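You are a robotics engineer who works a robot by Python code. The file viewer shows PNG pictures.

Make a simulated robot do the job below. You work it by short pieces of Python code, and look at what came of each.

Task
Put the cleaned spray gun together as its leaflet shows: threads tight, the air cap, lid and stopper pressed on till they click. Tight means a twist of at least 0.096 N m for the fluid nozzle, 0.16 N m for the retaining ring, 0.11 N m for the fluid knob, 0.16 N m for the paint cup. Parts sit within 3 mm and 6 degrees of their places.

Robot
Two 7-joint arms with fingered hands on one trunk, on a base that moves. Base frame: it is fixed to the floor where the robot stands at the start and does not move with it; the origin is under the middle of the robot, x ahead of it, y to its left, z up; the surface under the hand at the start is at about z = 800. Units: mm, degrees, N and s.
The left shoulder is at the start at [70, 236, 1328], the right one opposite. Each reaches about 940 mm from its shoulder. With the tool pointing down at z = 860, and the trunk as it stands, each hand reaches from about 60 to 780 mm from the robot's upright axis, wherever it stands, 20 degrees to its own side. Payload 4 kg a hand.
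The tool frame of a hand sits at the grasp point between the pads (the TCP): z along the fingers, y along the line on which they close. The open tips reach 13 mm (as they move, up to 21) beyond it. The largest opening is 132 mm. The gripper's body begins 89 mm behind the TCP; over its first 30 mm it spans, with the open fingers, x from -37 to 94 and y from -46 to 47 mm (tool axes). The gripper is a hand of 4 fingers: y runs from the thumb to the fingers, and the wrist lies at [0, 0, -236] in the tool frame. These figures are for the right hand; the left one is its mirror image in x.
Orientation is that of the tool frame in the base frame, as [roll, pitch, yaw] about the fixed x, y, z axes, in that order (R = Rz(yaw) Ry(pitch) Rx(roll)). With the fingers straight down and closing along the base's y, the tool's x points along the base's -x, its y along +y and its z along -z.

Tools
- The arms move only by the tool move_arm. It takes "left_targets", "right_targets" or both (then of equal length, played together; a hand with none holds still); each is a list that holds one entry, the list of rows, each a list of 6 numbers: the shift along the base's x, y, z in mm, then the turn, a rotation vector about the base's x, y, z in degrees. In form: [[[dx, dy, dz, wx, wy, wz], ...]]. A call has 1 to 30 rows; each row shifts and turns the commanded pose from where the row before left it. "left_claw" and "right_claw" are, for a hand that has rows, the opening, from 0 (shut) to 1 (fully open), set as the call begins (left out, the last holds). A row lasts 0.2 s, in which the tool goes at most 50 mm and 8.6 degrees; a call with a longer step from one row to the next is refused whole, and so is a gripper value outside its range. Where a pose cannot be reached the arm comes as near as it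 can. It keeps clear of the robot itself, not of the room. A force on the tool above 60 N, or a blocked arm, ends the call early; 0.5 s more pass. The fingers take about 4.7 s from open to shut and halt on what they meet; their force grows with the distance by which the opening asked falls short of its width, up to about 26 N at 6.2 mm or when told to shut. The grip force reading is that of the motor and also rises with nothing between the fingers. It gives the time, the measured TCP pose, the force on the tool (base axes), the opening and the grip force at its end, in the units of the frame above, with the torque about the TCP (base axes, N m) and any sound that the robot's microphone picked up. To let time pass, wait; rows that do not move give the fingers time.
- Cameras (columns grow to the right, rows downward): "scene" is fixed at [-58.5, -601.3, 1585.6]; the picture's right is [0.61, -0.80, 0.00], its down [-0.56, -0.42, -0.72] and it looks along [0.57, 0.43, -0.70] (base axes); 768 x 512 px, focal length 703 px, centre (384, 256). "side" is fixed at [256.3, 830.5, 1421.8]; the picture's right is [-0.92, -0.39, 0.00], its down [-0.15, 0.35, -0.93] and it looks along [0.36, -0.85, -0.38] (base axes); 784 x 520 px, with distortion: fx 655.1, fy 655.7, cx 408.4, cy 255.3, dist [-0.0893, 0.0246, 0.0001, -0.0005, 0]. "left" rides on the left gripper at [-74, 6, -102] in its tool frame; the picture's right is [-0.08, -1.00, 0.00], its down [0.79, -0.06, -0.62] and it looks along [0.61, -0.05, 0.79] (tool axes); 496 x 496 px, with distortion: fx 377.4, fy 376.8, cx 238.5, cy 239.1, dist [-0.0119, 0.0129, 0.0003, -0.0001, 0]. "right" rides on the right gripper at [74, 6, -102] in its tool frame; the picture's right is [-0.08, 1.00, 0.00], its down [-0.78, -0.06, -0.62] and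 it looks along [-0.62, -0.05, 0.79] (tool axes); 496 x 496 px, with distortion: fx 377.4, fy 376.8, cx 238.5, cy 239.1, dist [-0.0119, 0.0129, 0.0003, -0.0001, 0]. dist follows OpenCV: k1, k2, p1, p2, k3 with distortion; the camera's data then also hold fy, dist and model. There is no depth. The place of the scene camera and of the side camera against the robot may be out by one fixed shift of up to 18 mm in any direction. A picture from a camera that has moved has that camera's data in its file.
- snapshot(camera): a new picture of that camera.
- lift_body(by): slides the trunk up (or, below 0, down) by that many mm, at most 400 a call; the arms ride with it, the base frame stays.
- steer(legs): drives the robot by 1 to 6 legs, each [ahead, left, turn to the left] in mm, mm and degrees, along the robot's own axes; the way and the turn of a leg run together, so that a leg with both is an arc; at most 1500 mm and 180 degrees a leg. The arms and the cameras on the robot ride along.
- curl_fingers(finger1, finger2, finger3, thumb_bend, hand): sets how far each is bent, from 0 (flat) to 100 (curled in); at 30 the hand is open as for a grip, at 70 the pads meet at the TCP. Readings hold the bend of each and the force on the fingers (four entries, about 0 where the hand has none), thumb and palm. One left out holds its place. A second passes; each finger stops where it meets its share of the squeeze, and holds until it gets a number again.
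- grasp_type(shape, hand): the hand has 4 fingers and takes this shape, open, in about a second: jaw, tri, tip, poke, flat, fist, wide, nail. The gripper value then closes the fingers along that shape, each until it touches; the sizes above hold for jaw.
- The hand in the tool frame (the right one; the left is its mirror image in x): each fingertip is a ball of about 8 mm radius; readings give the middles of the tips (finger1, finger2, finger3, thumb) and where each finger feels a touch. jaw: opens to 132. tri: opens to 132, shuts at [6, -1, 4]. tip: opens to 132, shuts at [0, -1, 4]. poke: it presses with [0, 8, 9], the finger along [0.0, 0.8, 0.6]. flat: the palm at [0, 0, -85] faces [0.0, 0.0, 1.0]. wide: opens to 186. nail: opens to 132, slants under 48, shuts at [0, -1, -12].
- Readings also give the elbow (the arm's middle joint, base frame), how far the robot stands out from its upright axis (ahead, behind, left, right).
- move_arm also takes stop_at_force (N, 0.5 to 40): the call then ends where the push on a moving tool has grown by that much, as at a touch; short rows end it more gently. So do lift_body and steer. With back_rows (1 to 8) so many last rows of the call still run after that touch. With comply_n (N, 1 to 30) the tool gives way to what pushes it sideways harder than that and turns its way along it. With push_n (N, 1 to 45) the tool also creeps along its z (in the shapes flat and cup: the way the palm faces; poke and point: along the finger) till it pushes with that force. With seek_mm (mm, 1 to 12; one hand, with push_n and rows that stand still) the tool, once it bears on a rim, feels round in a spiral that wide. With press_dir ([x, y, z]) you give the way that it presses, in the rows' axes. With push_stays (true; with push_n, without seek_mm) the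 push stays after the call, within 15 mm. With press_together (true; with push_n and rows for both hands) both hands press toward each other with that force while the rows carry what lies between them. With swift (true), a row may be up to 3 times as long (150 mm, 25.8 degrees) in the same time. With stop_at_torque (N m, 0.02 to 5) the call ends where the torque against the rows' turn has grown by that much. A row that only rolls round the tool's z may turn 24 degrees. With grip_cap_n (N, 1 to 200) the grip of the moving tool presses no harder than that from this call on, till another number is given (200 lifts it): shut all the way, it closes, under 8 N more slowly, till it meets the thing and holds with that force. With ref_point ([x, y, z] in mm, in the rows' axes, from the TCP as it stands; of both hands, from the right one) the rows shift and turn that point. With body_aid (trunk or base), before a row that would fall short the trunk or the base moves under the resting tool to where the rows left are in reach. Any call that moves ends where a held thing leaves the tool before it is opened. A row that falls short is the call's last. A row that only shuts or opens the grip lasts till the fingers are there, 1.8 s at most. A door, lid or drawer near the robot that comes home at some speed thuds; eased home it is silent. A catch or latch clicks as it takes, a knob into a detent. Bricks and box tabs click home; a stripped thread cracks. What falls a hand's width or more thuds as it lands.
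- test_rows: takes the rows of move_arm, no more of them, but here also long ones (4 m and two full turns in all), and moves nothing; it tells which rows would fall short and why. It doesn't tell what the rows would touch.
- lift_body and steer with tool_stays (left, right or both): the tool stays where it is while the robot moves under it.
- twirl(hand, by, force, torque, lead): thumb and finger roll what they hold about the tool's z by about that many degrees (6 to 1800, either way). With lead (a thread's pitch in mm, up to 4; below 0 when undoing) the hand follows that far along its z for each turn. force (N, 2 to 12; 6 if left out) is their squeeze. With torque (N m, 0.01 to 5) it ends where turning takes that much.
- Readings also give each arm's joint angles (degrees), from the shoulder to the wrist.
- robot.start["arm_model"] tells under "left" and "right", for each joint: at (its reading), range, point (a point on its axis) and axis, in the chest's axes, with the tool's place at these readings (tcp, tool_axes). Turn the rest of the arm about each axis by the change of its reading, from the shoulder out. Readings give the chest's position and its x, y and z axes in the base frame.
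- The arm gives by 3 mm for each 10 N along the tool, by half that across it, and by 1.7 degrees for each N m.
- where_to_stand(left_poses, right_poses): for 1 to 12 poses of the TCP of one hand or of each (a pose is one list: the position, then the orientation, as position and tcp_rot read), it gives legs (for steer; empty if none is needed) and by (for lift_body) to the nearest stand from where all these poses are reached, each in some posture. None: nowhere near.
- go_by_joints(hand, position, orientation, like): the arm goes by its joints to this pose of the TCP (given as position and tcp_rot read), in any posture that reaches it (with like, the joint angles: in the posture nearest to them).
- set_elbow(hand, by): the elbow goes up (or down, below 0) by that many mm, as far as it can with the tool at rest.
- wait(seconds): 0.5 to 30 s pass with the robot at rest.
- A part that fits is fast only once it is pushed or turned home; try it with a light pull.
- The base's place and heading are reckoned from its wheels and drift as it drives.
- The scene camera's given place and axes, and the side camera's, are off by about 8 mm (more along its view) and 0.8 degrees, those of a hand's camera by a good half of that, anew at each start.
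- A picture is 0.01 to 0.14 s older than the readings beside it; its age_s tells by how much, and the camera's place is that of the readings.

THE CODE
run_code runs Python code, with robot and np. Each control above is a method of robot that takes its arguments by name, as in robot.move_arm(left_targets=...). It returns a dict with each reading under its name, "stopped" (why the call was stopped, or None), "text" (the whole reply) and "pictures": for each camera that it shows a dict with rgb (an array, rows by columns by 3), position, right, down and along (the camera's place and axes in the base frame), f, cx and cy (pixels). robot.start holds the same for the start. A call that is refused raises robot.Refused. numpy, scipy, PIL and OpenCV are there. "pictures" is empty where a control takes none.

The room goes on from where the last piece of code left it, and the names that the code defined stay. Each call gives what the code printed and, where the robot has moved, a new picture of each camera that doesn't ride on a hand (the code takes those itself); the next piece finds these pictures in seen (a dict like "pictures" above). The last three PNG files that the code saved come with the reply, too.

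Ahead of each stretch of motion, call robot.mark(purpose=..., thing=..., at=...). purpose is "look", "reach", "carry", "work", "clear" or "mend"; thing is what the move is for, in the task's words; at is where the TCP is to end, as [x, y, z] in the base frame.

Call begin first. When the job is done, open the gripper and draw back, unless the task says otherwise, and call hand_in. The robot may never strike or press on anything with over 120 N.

Request:
begin()

```text
The code runs in /workdir/runs/start0.
t: 0.0
left_position: [483.6, -34.7, 1159.9]
left_tcp_rot: [179.9, -0.1, -180.0]
left_contact_force: [0.3, 0.3, -0.2]
left_ft_torque: [0.02, -0.01, 0.01]
left_gripper_width: 131.7
left_finger_force: 0.1
left_shape: jaw
left_bend: [30.0, 30.0, 30.0, 30.0]
left_finger forces: [0.1, 0.0, 0.0, 0.1, 0.1, 0.0]
left_fingertips: [[-22.9, 73.9, 4.6], [0.2, 73.9, 5.1], [23.7, 74.0, 5.3], [-0.2, -76.6, 4.4]]
left_joint angles: [130.3, 3.1, -114.9, 96.3, -63.1, 37.4, -86.7]
left_elbow: [344.5, 225.7, 1541.9]
right_position: [517.3, -449.0, 1190.0]
right_tcp_rot: [180.0, -0.1, 179.9]
right_contact_force: [-0.1, -0.3, -0.5]
right_ft_torque: [0.0, -0.02, -0.02]
right_gripper_width: 132.1
right_finger_force: 0.0
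right_shape: jaw
right_bend: [30.0, 30.0, 30.0, 30.0]
right_finger forces: [0.0, 0.0, 0.0, 0.0, 0.1, 0.0]
right_fingertips: [[23.3, 73.8, 5.0], [-0.2, 73.6, 4.8], [-22.8, 74.0, 4.8], [0.4, -75.1, 4.3]]
right_joint angles: [-27.8, 136.4, 20.5, 93.4, -70.4, 38.7, 30.3]
right_elbow: [217.4, -466.8, 1542.9]
trunk travel left (down, up): [-807.0, 133.0]
robot x, y, heading: [-0.4, -4.8, 0.1]
stands out: [585.0, 288.0, 304.0, 550.0]
chest position: [4.5, -2.1, 1328.3]
chest axes: [[1.0, 0.0, -0.0034], [0.0, 1.0, 0.0016], [0.0034, -0.0016, 1.0]]
at 0 s; pictures: scene, side
```

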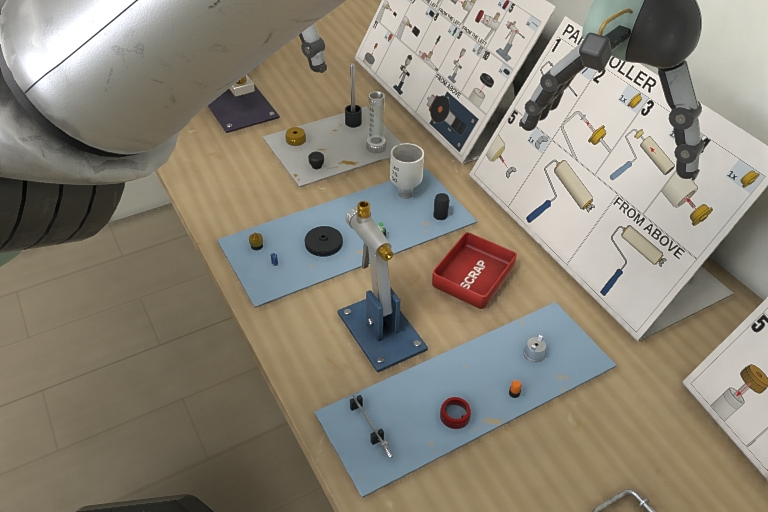

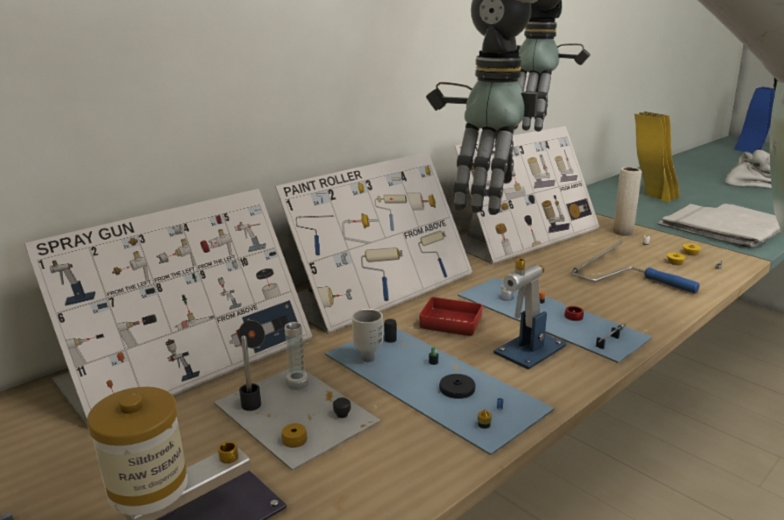

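```python
from PIL import Image
import cv2, json
print(robot.start.keys())
print(robot.start['arm_model'])
P={}
for c in ['scene','side','left','right']:
    r=robot.snapshot(camera=c)
    P[c]=r['pictures'][c]
    print(c,{k:v for k,v in P[c].items() if k!='rgb'})
def save(im,name,scale=1,box=None):
    a=im['rgb'] if isinstance(im,dict) else im
    a=np.asarray(a).astype(np.uint8)
    if box: a=a[box[1]:box[3],box[0]:box[2]]
    if scale!=1: a=cv2.resize(a,None,fx=scale,fy=scale,interpolation=cv2.INTER_CUBIC)
    Image.fromarray(a).save(name)
save(P['left'],'l.png',2);save(P['right'],'r.png',2);save(P['side'],'s.png',4,(10,180,330,420))
```

```text
dict_keys(['stopped', 'text', 't', 'left_position', 'left_tcp_rot', 'left_contact_force', 'left_ft_torque', 'left_gripper_width', 'left_finger_force', 'left_shape', 'left_bend', 'left_finger forces', 'left_fingertips', 'left_joint angles', 'left_elbow', 'right_position', 'right_tcp_rot', 'right_contact_force', 'right_ft_torque', 'right_gripper_width', 'right_finger_force', 'right_shape', 'right_bend', 'right_finger forces', 'right_fingertips', 'right_joint angles', 'right_elbow', 'trunk travel left (down, up)', 'robot x, y, heading', 'stands out', 'chest position', 'chest axes', 'pictures', 'arm_model'])
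{'left': {'at': [130.26, 3.07, -114.89, 96.27, -63.08, 37.44, -86.68], 'range': [[-66.0, 170.0], [-23.0, 147.0], [-147.0, 147.0], [2.0, 144.0], [-84.0, 84.0], [-115.0, 115.0], [-172.0, 172.0]], 'point': [[65.4, 164.4, 0.2], [65.4, 237.7, 0.1], [144.6, 243.4, 67.6], [339.1, 228.2, 216.2], [427.0, -27.3, 135.6], [475.0, -30.1, 73.6], [475.3, -30.3, 18.6]], 'axis': [[0.0, -1.0, 0.0016], [-0.6489, 0.0012, 0.7609], [-0.7598, -0.0547, -0.6479], [0.5715, 0.4191, -0.7055], [-0.7891, 0.0447, -0.6127], [0.0579, 0.9983, -0.0018], [-0.0059, 0.0022, 1.0]], 'slides': [False, False, False, False, False, False, False], 'tcp': [476.4, -30.7, -162.8], 'tool_axes': [[-1.0, 0.0, -0.0059], [0.0, 1.0, -0.0022], [0.0059, -0.0022, -1.0]]}, 'right': {'at': [-27.76, 136.41, 20.5, 93.43, -70.35, 38.68, 30.32], 'range': [[-66.0, 170.0], [-23.0, 147.0], [-147.0, 147.0], [2.0, 144.0], [-84.0, 84.0], [-115.0, 115.0], [-172.0, 172.0]], 'point': [[65.4, -160.1, 0.8], [65.4, -233.3, 0.9], [100.4, -305.1, 67.9], [211.4, -464.5, 217.4], [481.6, -403.3, 164.9], [506.7, -445.7, 103.9], [507.0, -445.9, 48.9]], 'axis': [[0.0, -1.0, 0.0016], [-0.8865, 0.0008, 0.4627], [0.3351, -0.6884, 0.6432], [-0.0116, 0.6796, 0.7335], [0.3908, -0.6721, 0.629], [0.8629, 0.5054, 0.0038], [0.0059, -0.0024, -1.0]], 'slides': [False, False, False, False, False, False, False], 'tcp': [508.1, -446.3, -132.4], 'tool_axes': [[-1.0, -0.0007, -0.0059], [-0.0007, 1.0, -0.0024], [0.0059, -0.0024, -1.0]]}}
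scene {'position': array([ -58.5, -601.3, 1585.6]), 'right': array([ 0.6062, -0.7953,  0.    ]), 'down': array([-0.5554, -0.4234, -0.7157]), 'along': array([ 0.5692,  0.4339, -0.6984]), 'f': 703.4, 'cx': 384.0, 'cy': 256.0, 'age_s': 0.108}
side {'position': array([ 256.3,  830.5, 1421.8]), 'right': array([-0.9217, -0.3878,  0.    ]), 'down': array([-0.1467,  0.3486, -0.9257]), 'along': array([ 0.359 , -0.8533, -0.3782]), 'f': 655.1, 'cx': 408.4, 'cy': 255.3, 'fy': 655.7, 'dist': array([-0.0893,  0.0246,  0.0001, -0.0005,  0.    ]), 'model': 'radial', 'age_s': 0.098}
left {'position': array([ 557.5,  -28. , 1263. ]), 'right': array([ 0.0763, -0.9971,  0.    ]), 'down': array([-0.7846, -0.06  ,  0.617 ]), 'along': array([-0.6152, -0.0471, -0.7869]), 'f': 377.4, 'cx': 238.5, 'cy': 239.1, 'fy': 376.8, 'dist': array([-0.0119,  0.0129,  0.0003, -0.0001,  0.    ]), 'model': 'radial', 'age_s': 0.128}
right {'position': array([ 443.5, -445.6, 1291.4]), 'right': array([0.0759, 0.9972, 0.0021]), 'down': array([ 0.7862, -0.0611,  0.6149]), 'along': array([ 0.6133, -0.0451, -0.7886]), 'f': 377.4, 'cx': 238.5, 'cy': 239.1, 'fy': 376.8, 'dist': array([-0.0119,  0.0129,  0.0003, -0.0001,  0.    ]), 'model': 'radial', 'age_s': 0.107}
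at 0 s; pictures: l.png, r.png, s.png
```

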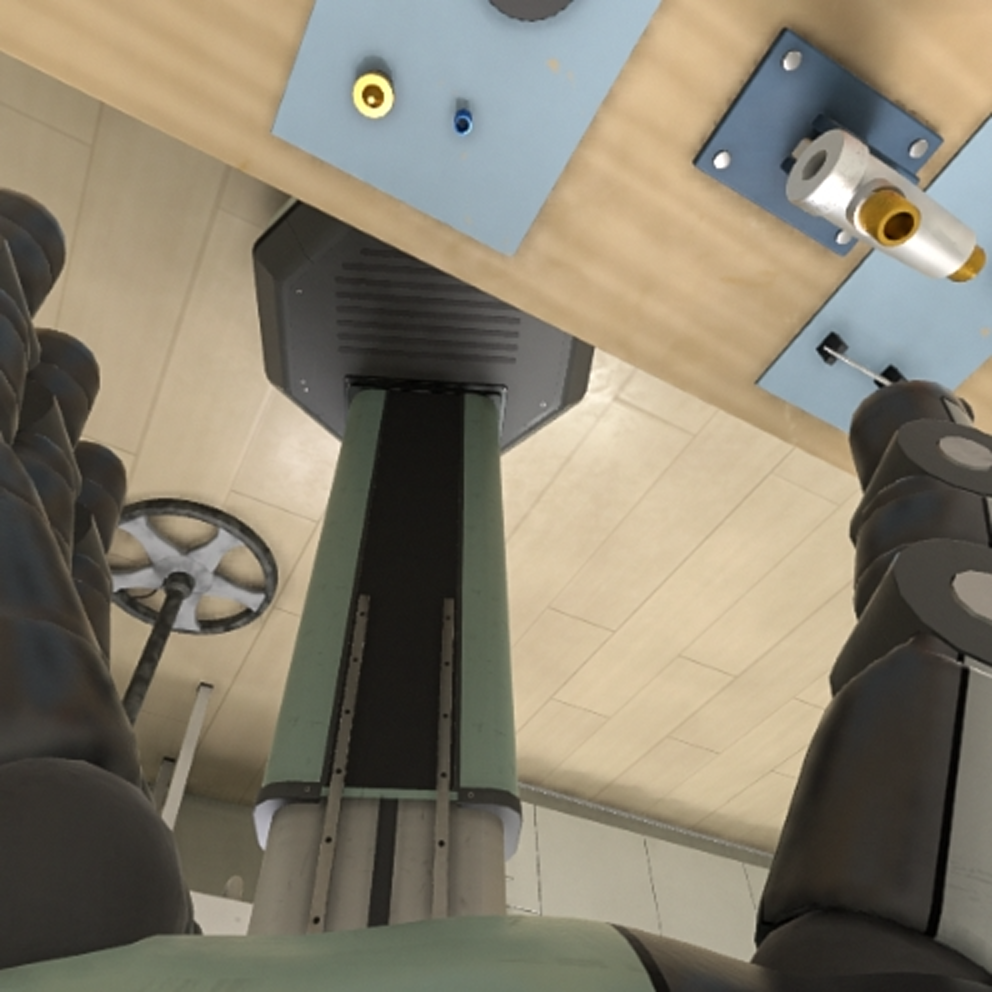

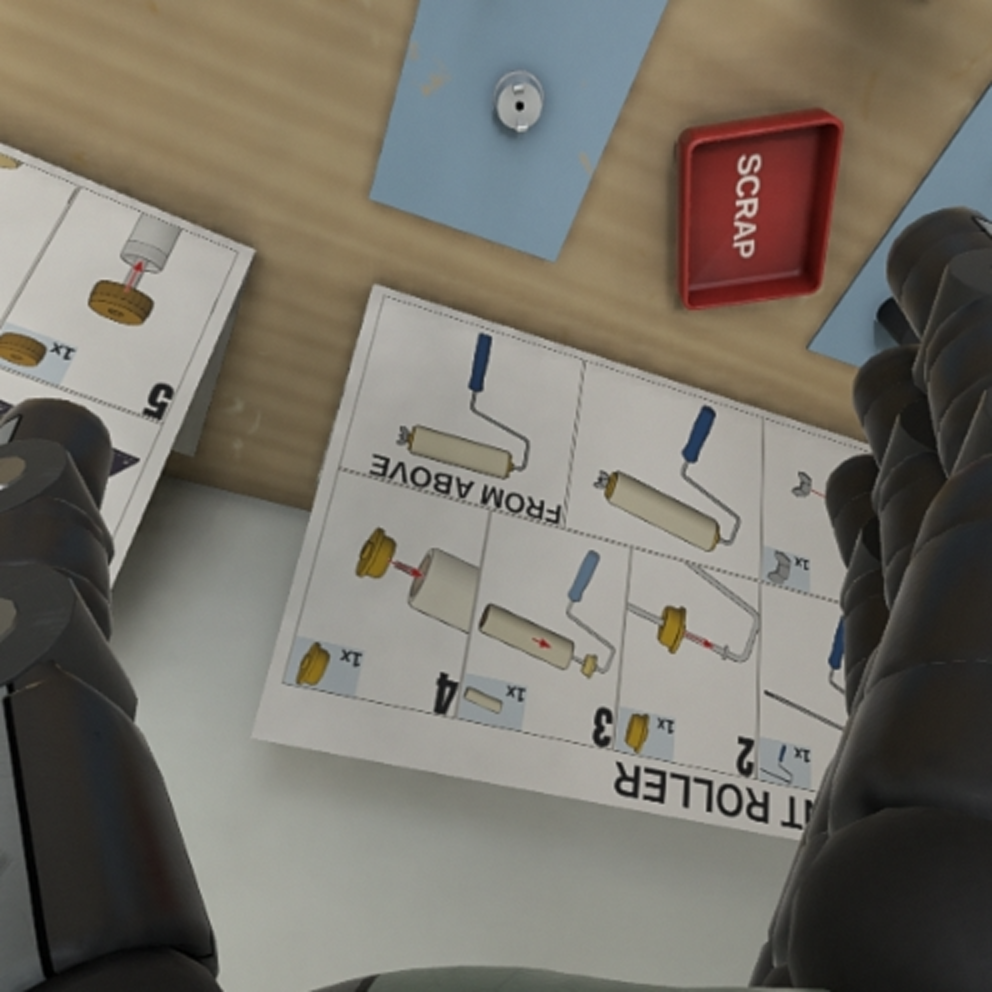

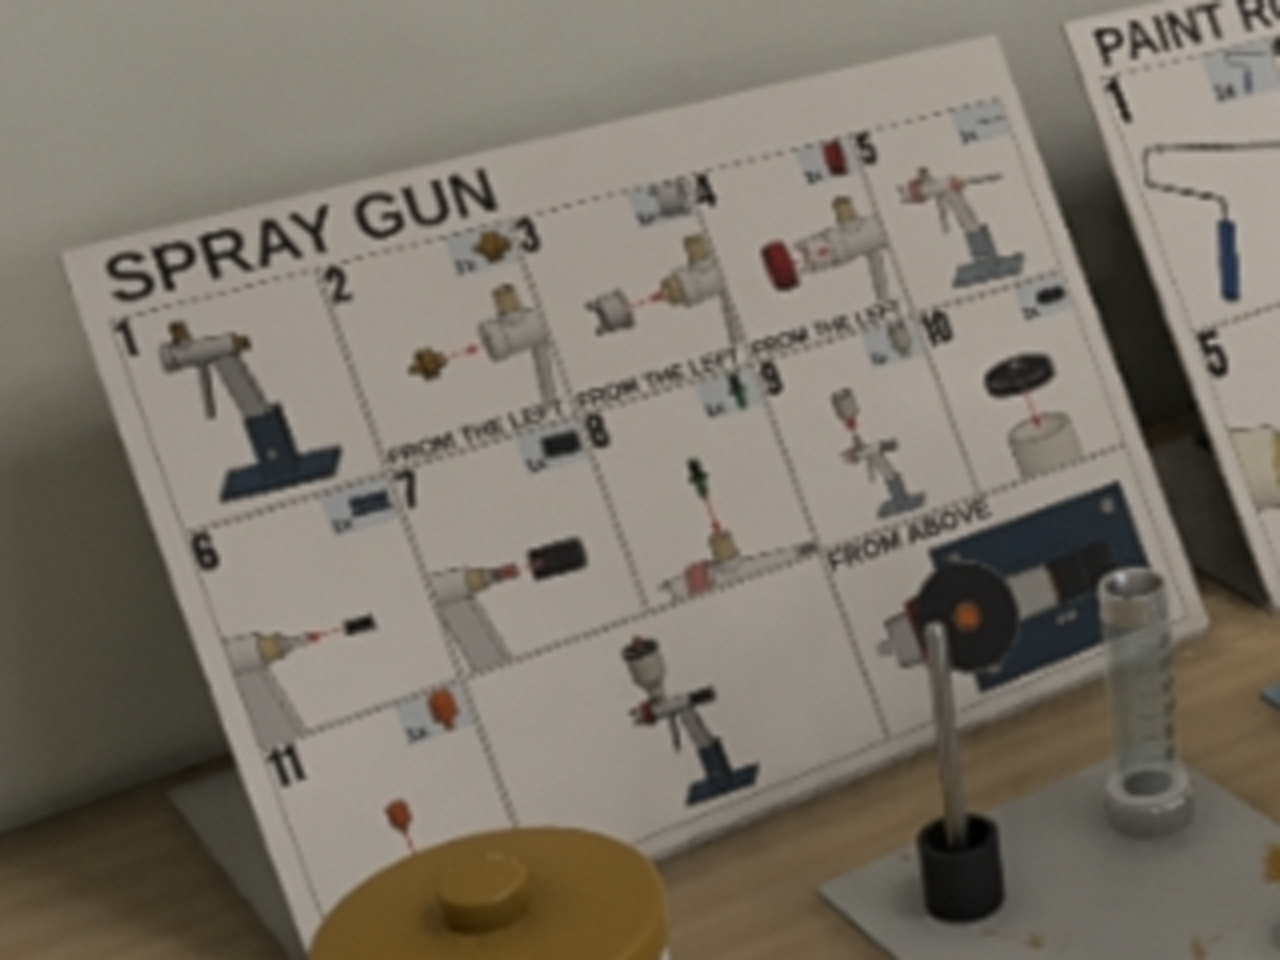

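```python
def snap(c,n=1):
    ims=[robot.snapshot(camera=c)['pictures'][c] for i in range(n)]
    p=dict(ims[-1]); p['rgb']=np.mean([np.asarray(i['rgb'],float) for i in ims],0).round().astype(np.uint8); return p
P={c:snap(c,8) for c in ['scene','side','left','right']}
P0=dict(P)
save(P['scene'],'a.png',4,(210,130,530,390));save(P['scene'],'b.png',4,(300,280,630,500));save(P['side'],'c.png',4,(320,240,660,460))
```

```text
at 0 s; pictures: a.png, b.png, c.png
```

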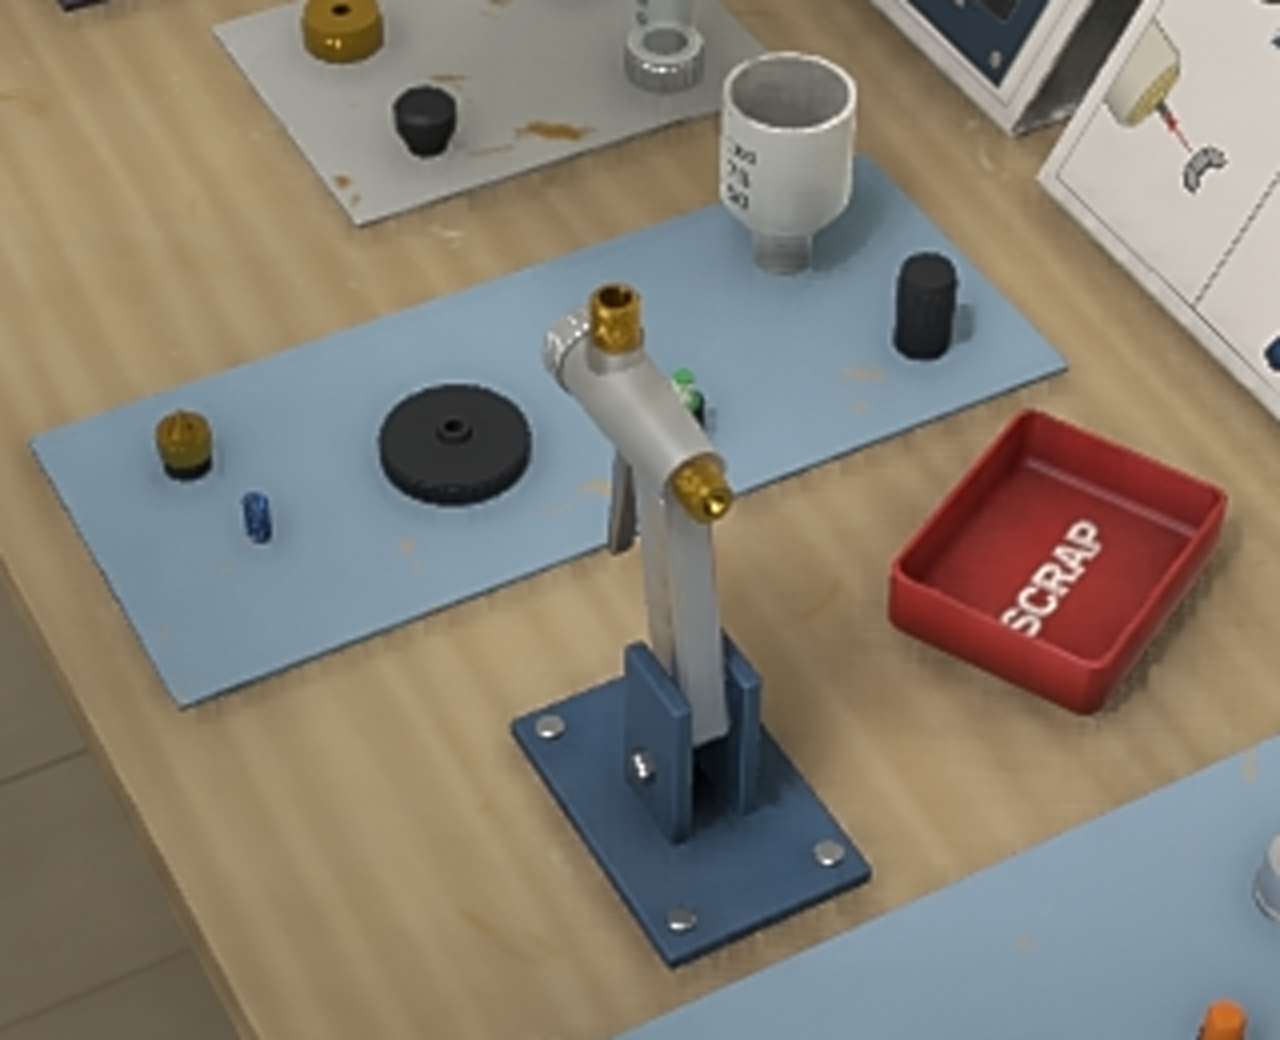

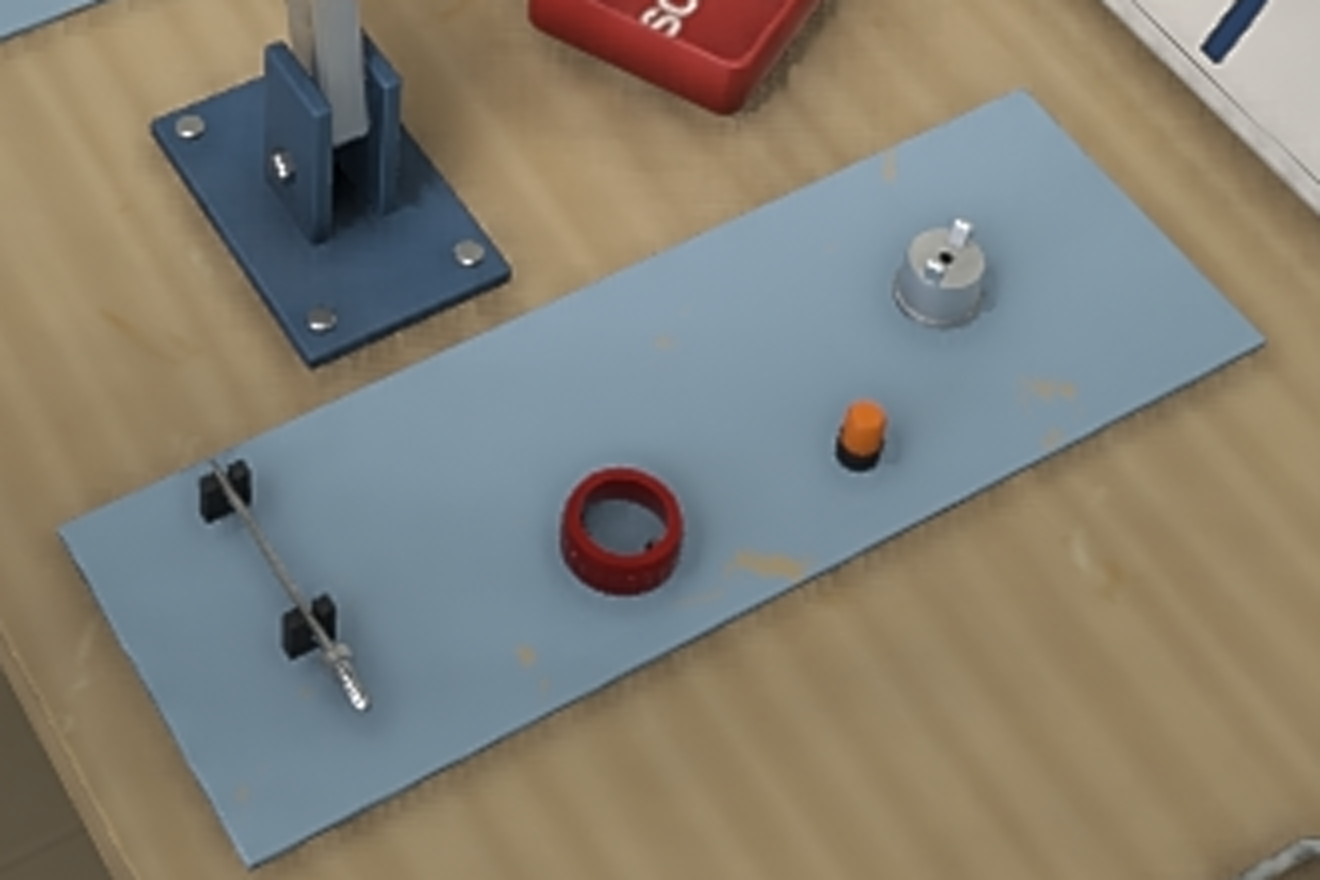

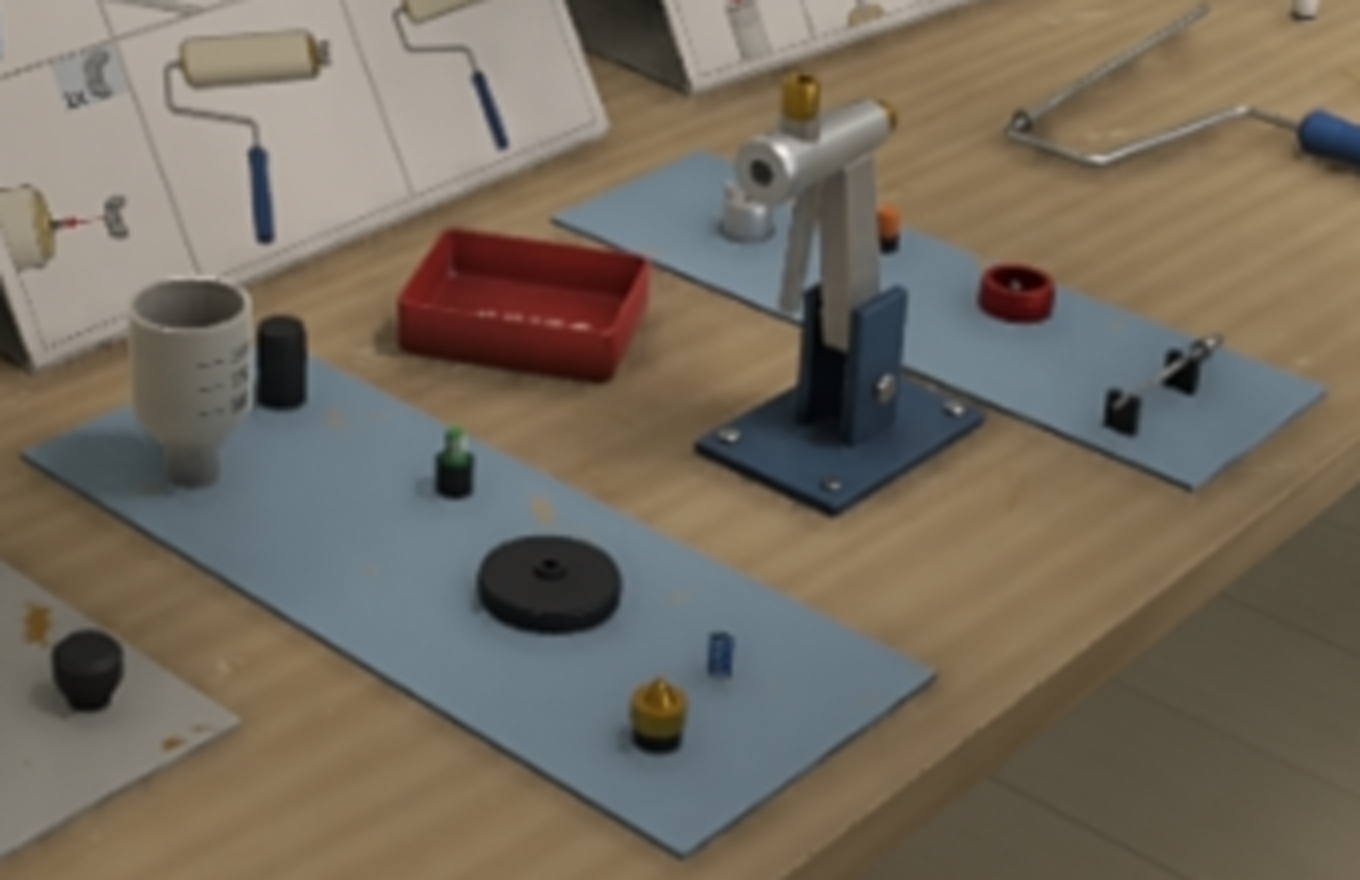

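```python
from scipy.spatial.transform import Rotation as Rot
from scipy.optimize import least_squares
np.set_printoptions(precision=2,suppress=True,linewidth=160)
def Kd(p):
    K=np.array([[p['f'],0,p['cx']],[0,p.get('fy',p['f']),p['cy']],[0,0,1.]]); d=np.array(p.get('dist',np.zeros(5)),float); return K,d
def Rc(p):
    M=np.array([p['right'],p['down'],p['along']],float); u,s,vt=np.linalg.svd(M); return u@vt
def ray(p,uv):
    K,d=Kd(p); x=cv2.undistortPoints(np.array([[uv]],float),K,d)[0,0]
    v=Rc(p).T@np.array([x[0],x[1],1]); return np.array(p['position'],float),v/np.linalg.norm(v)
def proj(p,X):
    K,d=Kd(p); X=np.atleast_2d(np.array(X,float)); c=(X-p['position'])@Rc(p).T
    x=c[:,0]/c[:,2]; y=c[:,1]/c[:,2]; r2=x*x+y*y; k=1+d[0]*r2+d[1]*r2*r2+d[4]*r2**3
    xx=x*k+2*d[2]*x*y+d[3]*(r2+2*x*x); yy=y*k+d[2]*(r2+2*y*y)+2*d[3]*x*y
    return np.stack([K[0,0]*xx+K[0,2],K[1,1]*yy+K[1,2]],1).squeeze()
def onz(p,uv,z):
    o,v=ray(p,uv); return o+v*(z-o[2])/v[2]
def tri(obs):
    A=np.zeros((3,3));b=np.zeros(3);rs=[ray(p,uv) for p,uv in obs]
    for o,v in rs:
        M=np.eye(3)-np.outer(v,v);A+=M;b+=M@o
    X=np.linalg.solve(A,b); return X,[round(float(np.linalg.norm(np.cross(X-o,v))),1) for o,v in rs]
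def Z(u,v,s,x0=0,y0=0): return ((u+.5)/s-.5+x0,(v+.5)/s-.5+y0)
A_=lambda u,v:Z(u,v,4,210,130);B_=lambda u,v:Z(u,v,4,300,280);C_=lambda u,v:Z(u,v,4,320,240);L_=lambda u,v:Z(u,v,2)
F={
'mat1a':dict(scene=A_(30,442),side=C_(683,856),left=L_(273,133)),
'mat1b':dict(scene=A_(183,707),side=C_(936,677),left=L_(513,256)),
'mat1c':dict(scene=A_(1067,367),right=L_(808,348)),
'mat1d':dict(scene=A_(868,156),side=C_(22,456)),
'mat2a':dict(scene=B_(57,530),side=C_(1193,488),left=L_(756,382)),
'mat2b':dict(scene=B_(251,867),side=C_(1325,390)),
'mat2c':dict(scene=B_(1266,341),side=C_(703,150),right=L_(371,199)),
'mat2d':dict(scene=B_(1023,89),side=C_(552,219),right=L_(555,260)),
'bolt1':dict(scene=A_(549,726),side=C_(831,484),left=L_(722,159)),
'bolt2':dict(scene=A_(681,918),side=C_(954,408),left=L_(843,237)),
'bolt3':dict(scene=A_(828,852),left=L_(918,147)),
'bolt4':dict(side=C_(730,435),left=L_(792,60)),
'inlet':dict(scene=A_(615,296),side=C_(802,78),left=L_(897,225)),
'front':dict(side=C_(760,171),left=L_(814,165)),
'noztip':dict(scene=A_(181,413),side=C_(660,680),left=L_(373,99)),
'spring':dict(scene=A_(255,498),side=C_(721,637),left=L_(463,126)),
'lid':dict(scene=A_(454,425),side=C_(550,564)),
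'cup':dict(scene=A_(789,91),side=C_(191,302)),
'knob':dict(scene=A_(928,270),side=C_(282,326)),
'strainer':dict(scene=A_(685,376),side=C_(456,432)),
'ring':dict(scene=B_(622,517),side=C_(1017,279)),
'stopper':dict(scene=B_(866,411),side=C_(888,208)),
'aircap':dict(scene=B_(946,258),right=L_(519,106)),
}
for k,o in F.items():
    X,e=tri([(P[c],uv) for c,uv in o.items()]); print(k,X,e)
save(P['side'],'s.png',5,(15,180,175,320));save(P['side'],'s2.png',7,(120,180,320,370)); save(P['scene'],'s3.png',6,(350,0,560,170))
```

```text
mat1a [437.07  93.36 815.03] [15.6, 4.5, 16.4]
mat1b [376.12 -50.15 813.91] [13.2, 4.4, 14.3]
mat1c [ 704.09 -222.55  834.92] [16.1, 16.1]
mat1d [789.76 -49.51 817.14] [1.8, 1.8]
mat2a [ 297.41 -231.54  811.83] [11.7, 1.4, 11.3]
mat2b [ 244.11 -343.8   810.36] [5.7, 5.7]
mat2c [ 596.46 -510.26  809.8 ] [10.4, 7.2, 14.0]
mat2d [ 648.25 -393.04  807.52] [13.1, 6.6, 16.6]
bolt1 [ 445.79 -162.15  822.63] [9.8, 4.0, 11.3]
bolt2 [ 408.18 -248.9   821.26] [8.3, 2.7, 8.8]
bolt3 [ 459.64 -272.01  825.02] [7.6, 7.6]
bolt4 [ 500.96 -198.98  811.55] [1.8, 1.8]
inlet [ 475.22 -169.41 1007.69] [6.4, 3.7, 8.2]
front [ 486.47 -161.3   963.23] [1.8, 1.8]
noztip [465.4   33.45 844.53] [14.4, 5.2, 15.6]
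spring [454.65 -13.88 836.57] [13.1, 5.3, 14.7]
lid [532.52 -30.62 834.39] [0.6, 0.6]
cup [709.06 -62.1  904.88] [1.6, 1.6]
knob [ 701.16 -139.61  855.98] [0.5, 0.5]
strainer [598.24 -94.42 847.31] [0.1, 0.1]
ring [ 398.78 -369.26  827.95] [4.3, 4.3]
stopper [ 474.89 -412.05  835.06] [3.3, 3.3]
aircap [ 529.8  -418.75  856.24] [11.6, 11.6]
at 0 s; pictures: s.png, s2.png, s3.png
```

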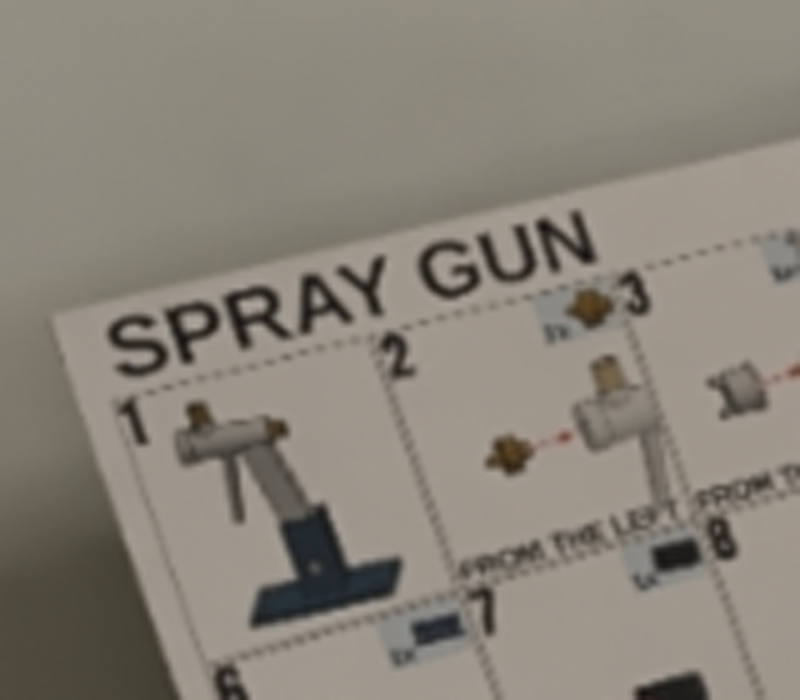

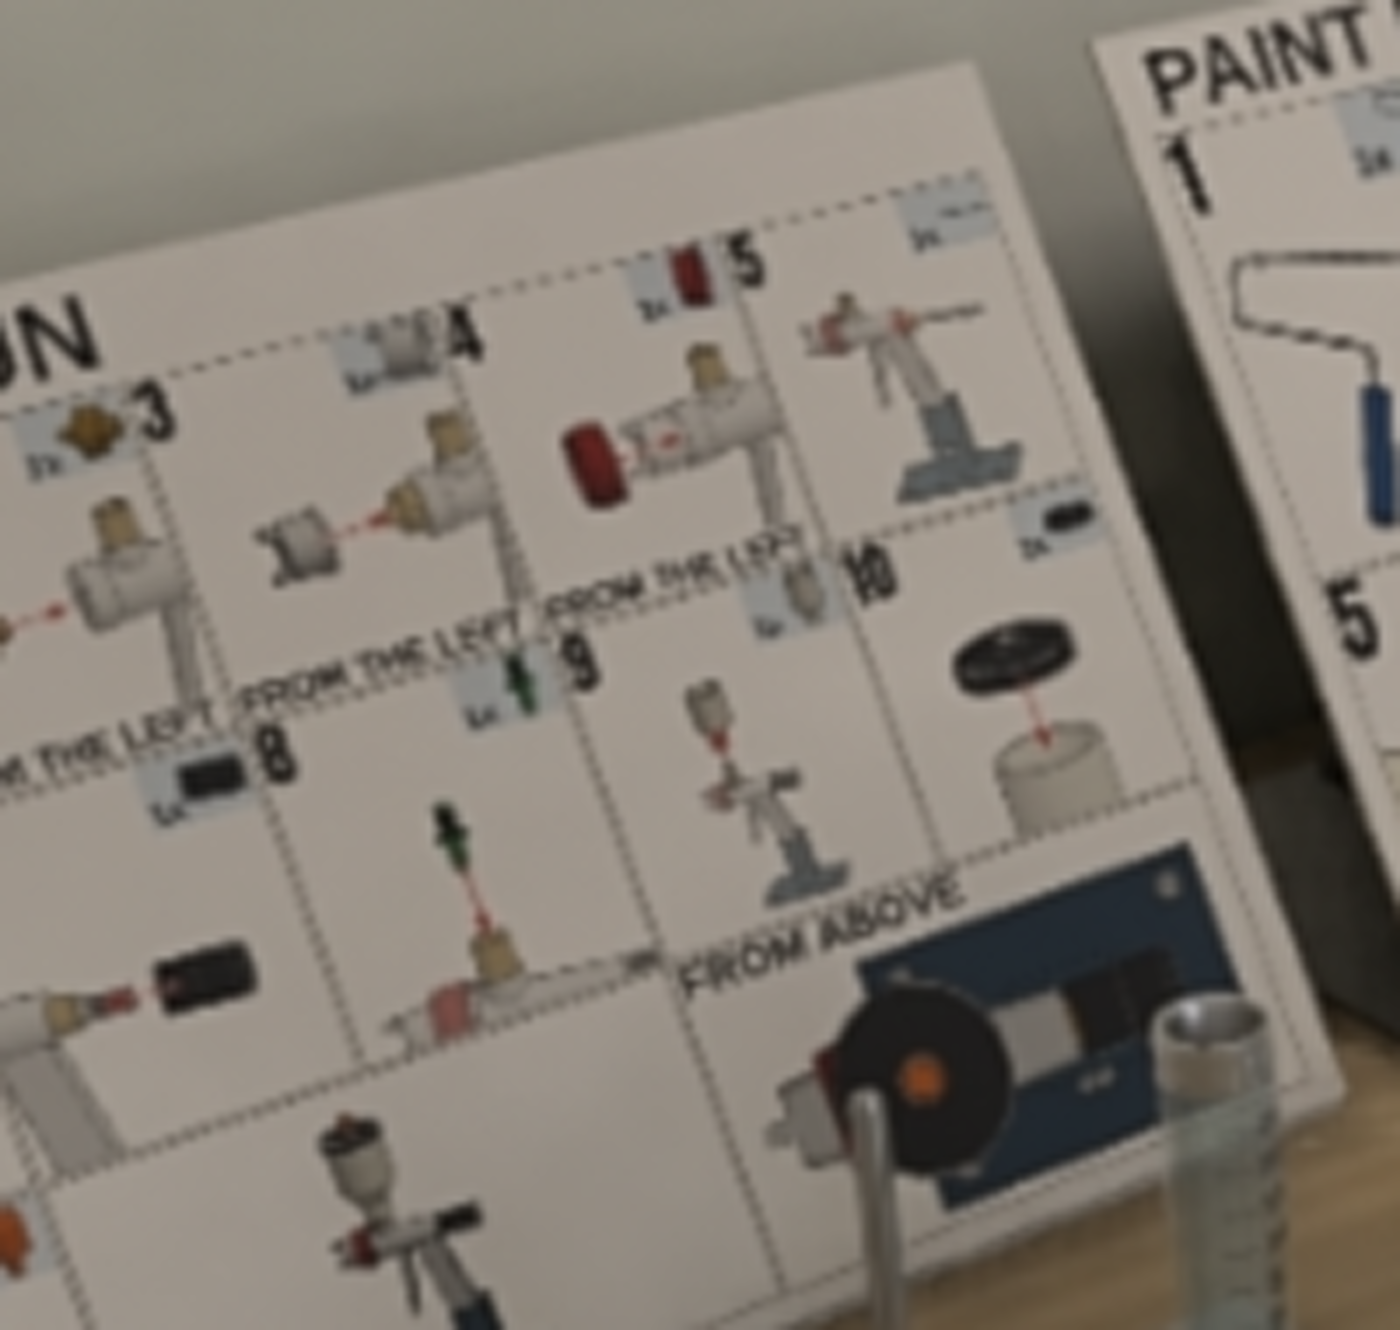

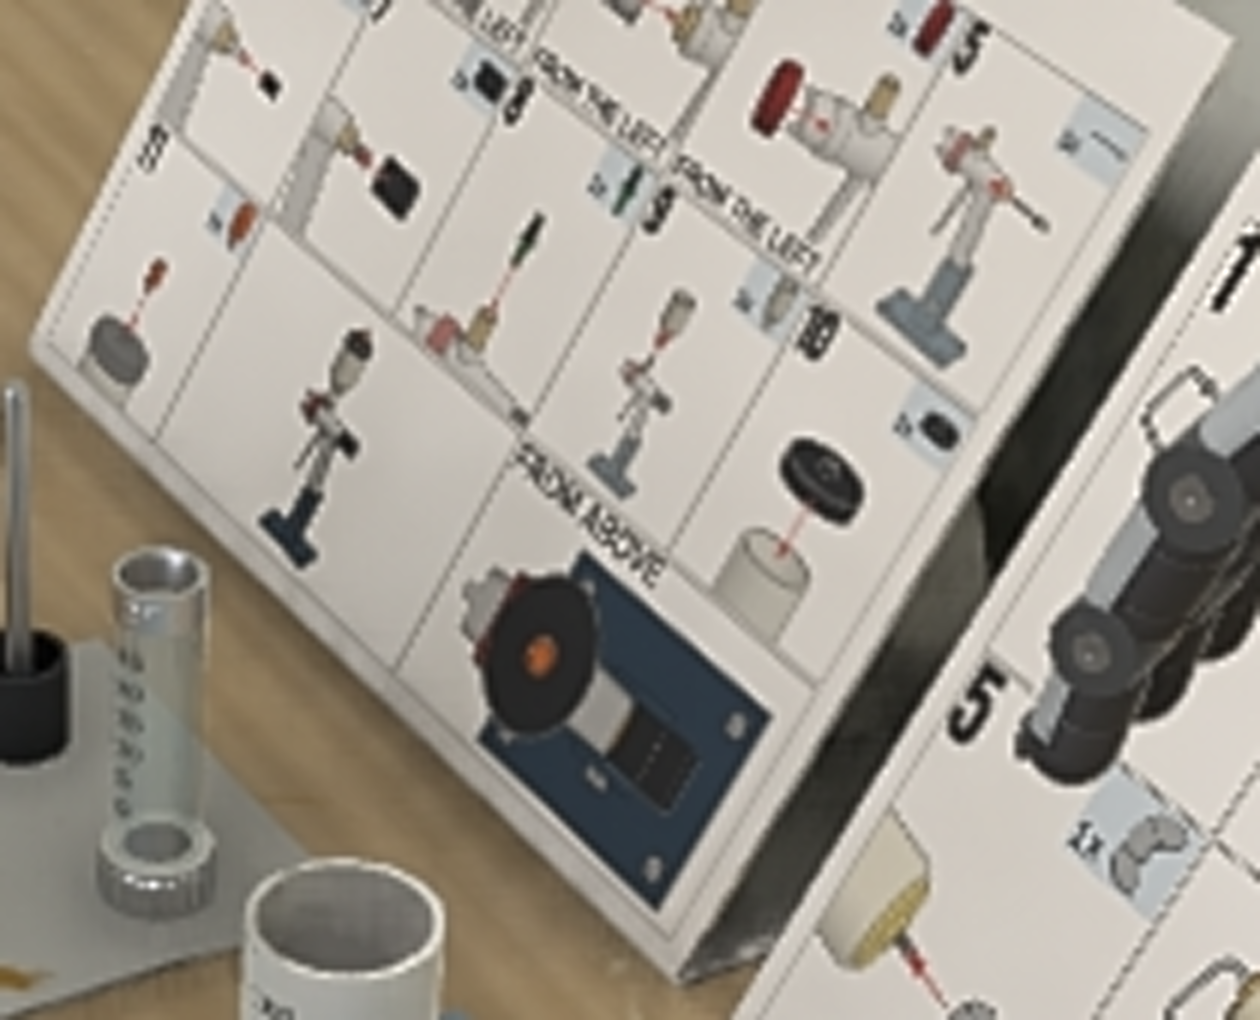

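```python
def adj(p,d):
    q=dict(p); R=Rot.from_rotvec(np.radians(d[3:])).as_matrix()
    q['position']=np.array(p['position'])+d[:3]
    M=Rc(p)
    q['right'],q['down'],q['along']=[R@M[i] for i in range(3)]; return q
cams=['scene','side','left','right'];names=list(F)
X0=np.array([tri([(P0[c],uv) for c,uv in F[k].items()])[0] for k in names])
def res(x):
    D=x[:24].reshape(4,6).copy();sh=x[24:27];zm=x[27];zb=x[28];X=x[29:].reshape(-1,3)
    r=list((D/np.array([[5]*3+[.5]*3]*2+[[2.7]*3+[.27]*3]*2)).ravel())+list(sh/9)+[(zm-802)/4]
    D[:2,:3]+=sh
    Q={c:adj(P0[c],D[i]) for i,c in enumerate(cams)}
    for k,Xk in zip(names,X):
        for c,uv in F[k].items(): r+=list((proj(Q[c],Xk)-uv)/.5)
        if k.startswith('mat'): r.append((Xk[2]-zm)/.2)
        if k.startswith('bolt'): r.append((Xk[2]-zb)/.2)
    return np.array(r)
s=least_squares(res,np.r_[np.zeros(27),802,810,X0.ravel()],loss='soft_l1')
x=s.x;D=x[:24].reshape(4,6).copy();print(D,x[24:29],s.cost);D[:2,:3]+=x[24:27]
Q0={c:adj(P0[c],D[i]) for i,c in enumerate(cams)};D0=D
W=dict(zip(names,x[29:].reshape(-1,3)))
for k in W: print(k,W[k],[np.round(proj(Q0[c],W[k])-uv,1) for c,uv in F[k].items()])
for a,b in [('mat1a','mat1d'),('mat1b','mat1c'),('mat2a','mat2d'),('mat2b','mat2c'),('mat1b','mat1a'),('mat2b','mat2a'),('bolt2','bolt1'),('bolt3','bolt4'),('bolt1','bolt4'),('bolt2','bolt3'),('inlet','front')]:
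    d=W[b]-W[a];print(a,b,np.linalg.norm(d).round(1),np.degrees(np.arctan2(d[1],d[0])).round(1))
for nm,o in dict(ntail=[('scene',B_(364,708)),('side',C_(1220,340))],ncollar=[('scene',B_(337,654)),('side',C_(1195,354))],ntip=[('scene',B_(211,462)),('side',C_(1112,410))]).items():
    print(nm,tri([(Q0[c],uv) for c,uv in o]))
print('rear',onz(Q0['scene'],A_(715,505),W['front'][2]))
print('edge',onz(Q0['scene'],(335,505),800),onz(Q0['scene'],(160,175),800))
```

```text
[[ 1.78 -1.86 -7.27 -0.96  0.02 -0.12]
 [-0.79  0.01  2.34 -0.    0.16 -0.45]
 [-1.12 -0.42  1.1  -0.13  0.18 -0.09]
 [ 0.8   0.99  1.03  0.03 -0.09  0.04]] [  3.07  -7.2   -9.34 797.25 804.93] 12.339960534062135
mat1a [435.28  79.98 797.29] [array([-0.1, -0.1]), array([0. , 0.5]), array([ 0.3, -0.1])]
mat1b [372.22 -65.85 797.24] [array([-0.3,  0.3]), array([ 0. , -0.6]), array([-0.1, -0.3])]
mat1c [ 727.2  -220.81  797.24] [array([ 0.1, -0.2]), array([ 0. , -0.2])]
mat1d [791.44 -76.44 797.22] [array([-0.1, -0.1]), array([ 0. , -0.3])]
mat2a [ 291.26 -249.72  797.24] [array([ 0.2, -0.1]), array([-0.1,  0.2]), array([0. , 0.3])]
mat2b [ 240.31 -368.5   797.22] [array([-0. , -0.1]), array([ 0.2, -0.3])]
mat2c [ 596.1  -523.89  797.28] [array([-0.1,  0.1]), array([-0.5,  0.2]), array([-0.1, -0.1])]
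mat2d [ 646.91 -405.75  797.26] [array([-0.3,  0.5]), array([ 0. , -0.1]), array([-0. ,  0.5])]
bolt1 [ 442.1  -180.51  804.93] [array([0.2, 0. ]), array([-0.1, -0.1]), array([-0.2,  0.1])]
bolt2 [ 403.07 -268.42  804.95] [array([-0.5,  0.1]), array([0.2, 0.1]), array([ 0.3, -0.5])]
bolt3 [ 457.09 -291.73  804.92] [array([ 0.2, -0.1]), array([-0.1,  0.1])]
bolt4 [ 495.18 -204.47  804.93] [array([-0.4,  0. ]), array([0. , 0.2])]
inlet [ 470.76 -189.    991.44] [array([-0.2,  0. ]), array([-0.2,  0.1]), array([0.1, 0.1])]
front [ 480.42 -167.12  956.24] [array([ 0.2, -0.1]), array([-0. , -0.1])]
noztip [463.55  19.27 826.78] [array([0.3, 0. ]), array([-0.1,  0. ]), array([-0.1,  0.2])]
spring [452.1  -29.01 818.69] [array([0. , 0.2]), array([ 0. , -0.2]), array([-0.2, -0.1])]
lid [532.61 -58.39 814.42] [array([ 0., -0.]), array([0., 0.])]
cup [709.61 -88.7  886.  ] [array([ 0. , -0.1]), array([0.1, 0.1])]
knob [ 700.95 -166.23  837.88] [array([ 0.1, -0.1]), array([0.1, 0.1])]
strainer [ 598.   -121.65  828.62] [array([-0. ,  0.1]), array([-0.1, -0.1])]
ring [ 394.97 -394.08  814.36] [array([ 0.1, -0.2]), array([0.3, 0.2])]
stopper [ 471.04 -436.51  822.05] [array([ 0., -0.]), array([0., 0.])]
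aircap [ 543.45 -426.74  819.76] [array([0.2, 0. ]), array([ 0.2, -0.1])]
mat1a mat1d 389.0 -23.7
mat1b mat1c 387.3 -23.6
mat2a mat2d 388.4 -23.7
mat2b mat2c 388.2 -23.6
mat1b mat1a 158.9 66.6
mat2b mat2a 129.3 66.8
bolt2 bolt1 96.2 66.1
bolt3 bolt4 95.2 66.4
bolt1 bolt4 58.2 -24.3
bolt2 bolt3 58.8 -23.3
inlet front 42.6 66.2
ntail (array([ 292.95, -369.22,  813.19]), [0.4, 0.4])
ncollar (array([ 302.89, -351.76,  812.21]), [0.3, 0.3])
ntip (array([ 332.77, -279.23,  813.19]), [0.2, 0.2])
rear [ 444.54 -249.05  956.24]
edge [ 211.93 -351.18  800.  ] [486.45 276.27 800.  ]
at 0 s; pictures: none, as the robot has not moved
```

```python
TH=-23.7
U=np.array([np.cos(np.radians(TH)),np.sin(np.radians(TH)),0]);V=np.array([-U[1],U[0],0]);UP=np.array([0,0,1.])
def uvz(X): X=np.array(X); return np.array([X@U,X@V,X@UP]).T
def Rz(a): return Rot.from_euler('z',a,degrees=True).as_matrix()
def Rax(ax,a): return Rot.from_rotvec(np.radians(a)*np.array(ax,float)/np.linalg.norm(ax)).as_matrix()
R0=np.diag([-1.,1,-1])
def Rdown(psi): return Rz(psi)@R0
def eul(R): return [float(a) for a in Rot.from_matrix(R).as_euler('xyz',degrees=True)]
def Rm(e): return Rot.from_euler('xyz',e,degrees=True).as_matrix()
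def Rfront(roll=0): return np.stack([-UP,U,-V],1)@Rz(roll)
def Rrear(roll=0): return np.stack([UP,U,V],1)@Rz(roll)
print(np.linalg.det(Rfront()),np.linalg.det(Rrear()))
AM=robot.start['arm_model']
def fk(h,q,all=False):
    m=AM[h];R=np.eye(3);t=np.zeros(3);pts=[]
    for i in range(7):
        a=np.array(m['axis'][i]);p=np.array(m['point'][i]);pts.append(R@p+t)
        Ri=Rax(a,q[i]-m['at'][i]); t=R@(p-Ri@p)+t; R=R@Ri
    T=R@np.array(m['tcp'])+t; RR=R@np.array(m['tool_axes']).T
    return (T,RR,pts) if all else (T,RR)
def ik(h,X,R,chest,head,q0,wq=0.02):
    C=Rz(head);Xc=C.T@(np.array(X)-chest);Rc_=C.T@R;rg=np.array(AM[h]['range'])
    def f(q):
        T,RR=fk(h,q);return np.r_[T-Xc,200*Rot.from_matrix(RR@Rc_.T).as_rotvec(),wq*(q-q0)]
    s=least_squares(f,np.clip(q0,rg[:,0]+1,rg[:,1]-1),bounds=(rg[:,0],rg[:,1]))
    return s.x,np.linalg.norm(s.fun[:6]),C@fk(h,s.x,True)[2][3]+chest
for k in W: print(k,uvz(W[k]))
print('can', uvz(onz(Q0['scene'],(243,110),800)), [uvz(onz(Q0['side'],(132,410),z)) for z in (950,1000,1050)])
print('leaflet bottom',uvz(onz(Q0['scene'],(640,340),797)), 'top',uvz(tri([(Q0['scene'],(567,17)),(Q0['side'],(276,185))])[0]))
import warnings; warnings.filterwarnings('ignore')
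def pose(X,R): return [float(a) for a in X]+eul(R)
Lp=[pose([463,19,825],Rdown(TH-90)),pose([543,-427,815],Rdown(TH-90)),pose([395,-394,815],Rdown(TH-90)),pose(W['front']+V*15,Rfront()),pose([709,-89,880],Rdown(TH-90)),pose([470,-189,1100],Rdown(TH-90))]
Rp=[pose([298,-360,820],Rdown(TH+90)),pose([452,-29,815],Rdown(TH+90)),pose([701,-166,830],Rdown(TH+90)),pose(W['front']-V*110,Rrear()),pose(W['front']-V*190,Rdown(TH+90))]
print(robot.where_to_stand(left_poses=Lp,right_poses=Rp)['text'])
for h in ['left','right']:
    pts=np.array(AM[h]['point']);print(np.linalg.norm(pts[3]-pts[1]),np.linalg.norm(pts[5]-pts[3]))
```

```text
1.0000000000000002 1.0000000000000002
mat1a [366.42 248.2  797.29]
mat1b [367.29  89.32 797.24]
mat1c [754.62  90.11 797.24]
mat1d [755.42 248.13 797.22]
mat2a [ 367.07 -111.58  797.24]
mat2b [ 368.16 -240.83  797.22]
mat2c [ 756.4  -240.11  797.28]
mat2d [ 755.44 -111.5   797.26]
bolt1 [477.37  12.41 804.93]
bolt2 [476.97 -83.77 804.95]
bolt3 [535.8  -83.4  804.92]
bolt4 [535.61  11.81 804.93]
inlet [507.02  16.16 991.44]
front [507.08  40.08 956.24]
noztip [416.71 203.97 826.78]
spring [425.63 155.16 818.69]
lid [511.16 160.62 814.42]
cup [685.42 204.01 886.  ]
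knob [708.65 129.53 837.88]
strainer [596.46 128.98 828.62]
ring [ 520.06 -202.09  814.36]
stopper [ 606.77 -210.36  822.05]
aircap [ 669.14 -172.32  819.76]
can [534.5  571.34 800.  ] [array([598.12, 649.82, 950.  ]), array([ 523.65,  672.19, 1000.  ]), array([ 449.18,  694.57, 1050.  ])]
leaflet bottom [ 815.81 -223.45  797.  ] top [ 964.29  193.26 1059.11]
legs: None
by: None
348.85691909434735 324.8422078486723
348.7716874977096 316.91920105919735
at 0 s; pictures: scene, side
```

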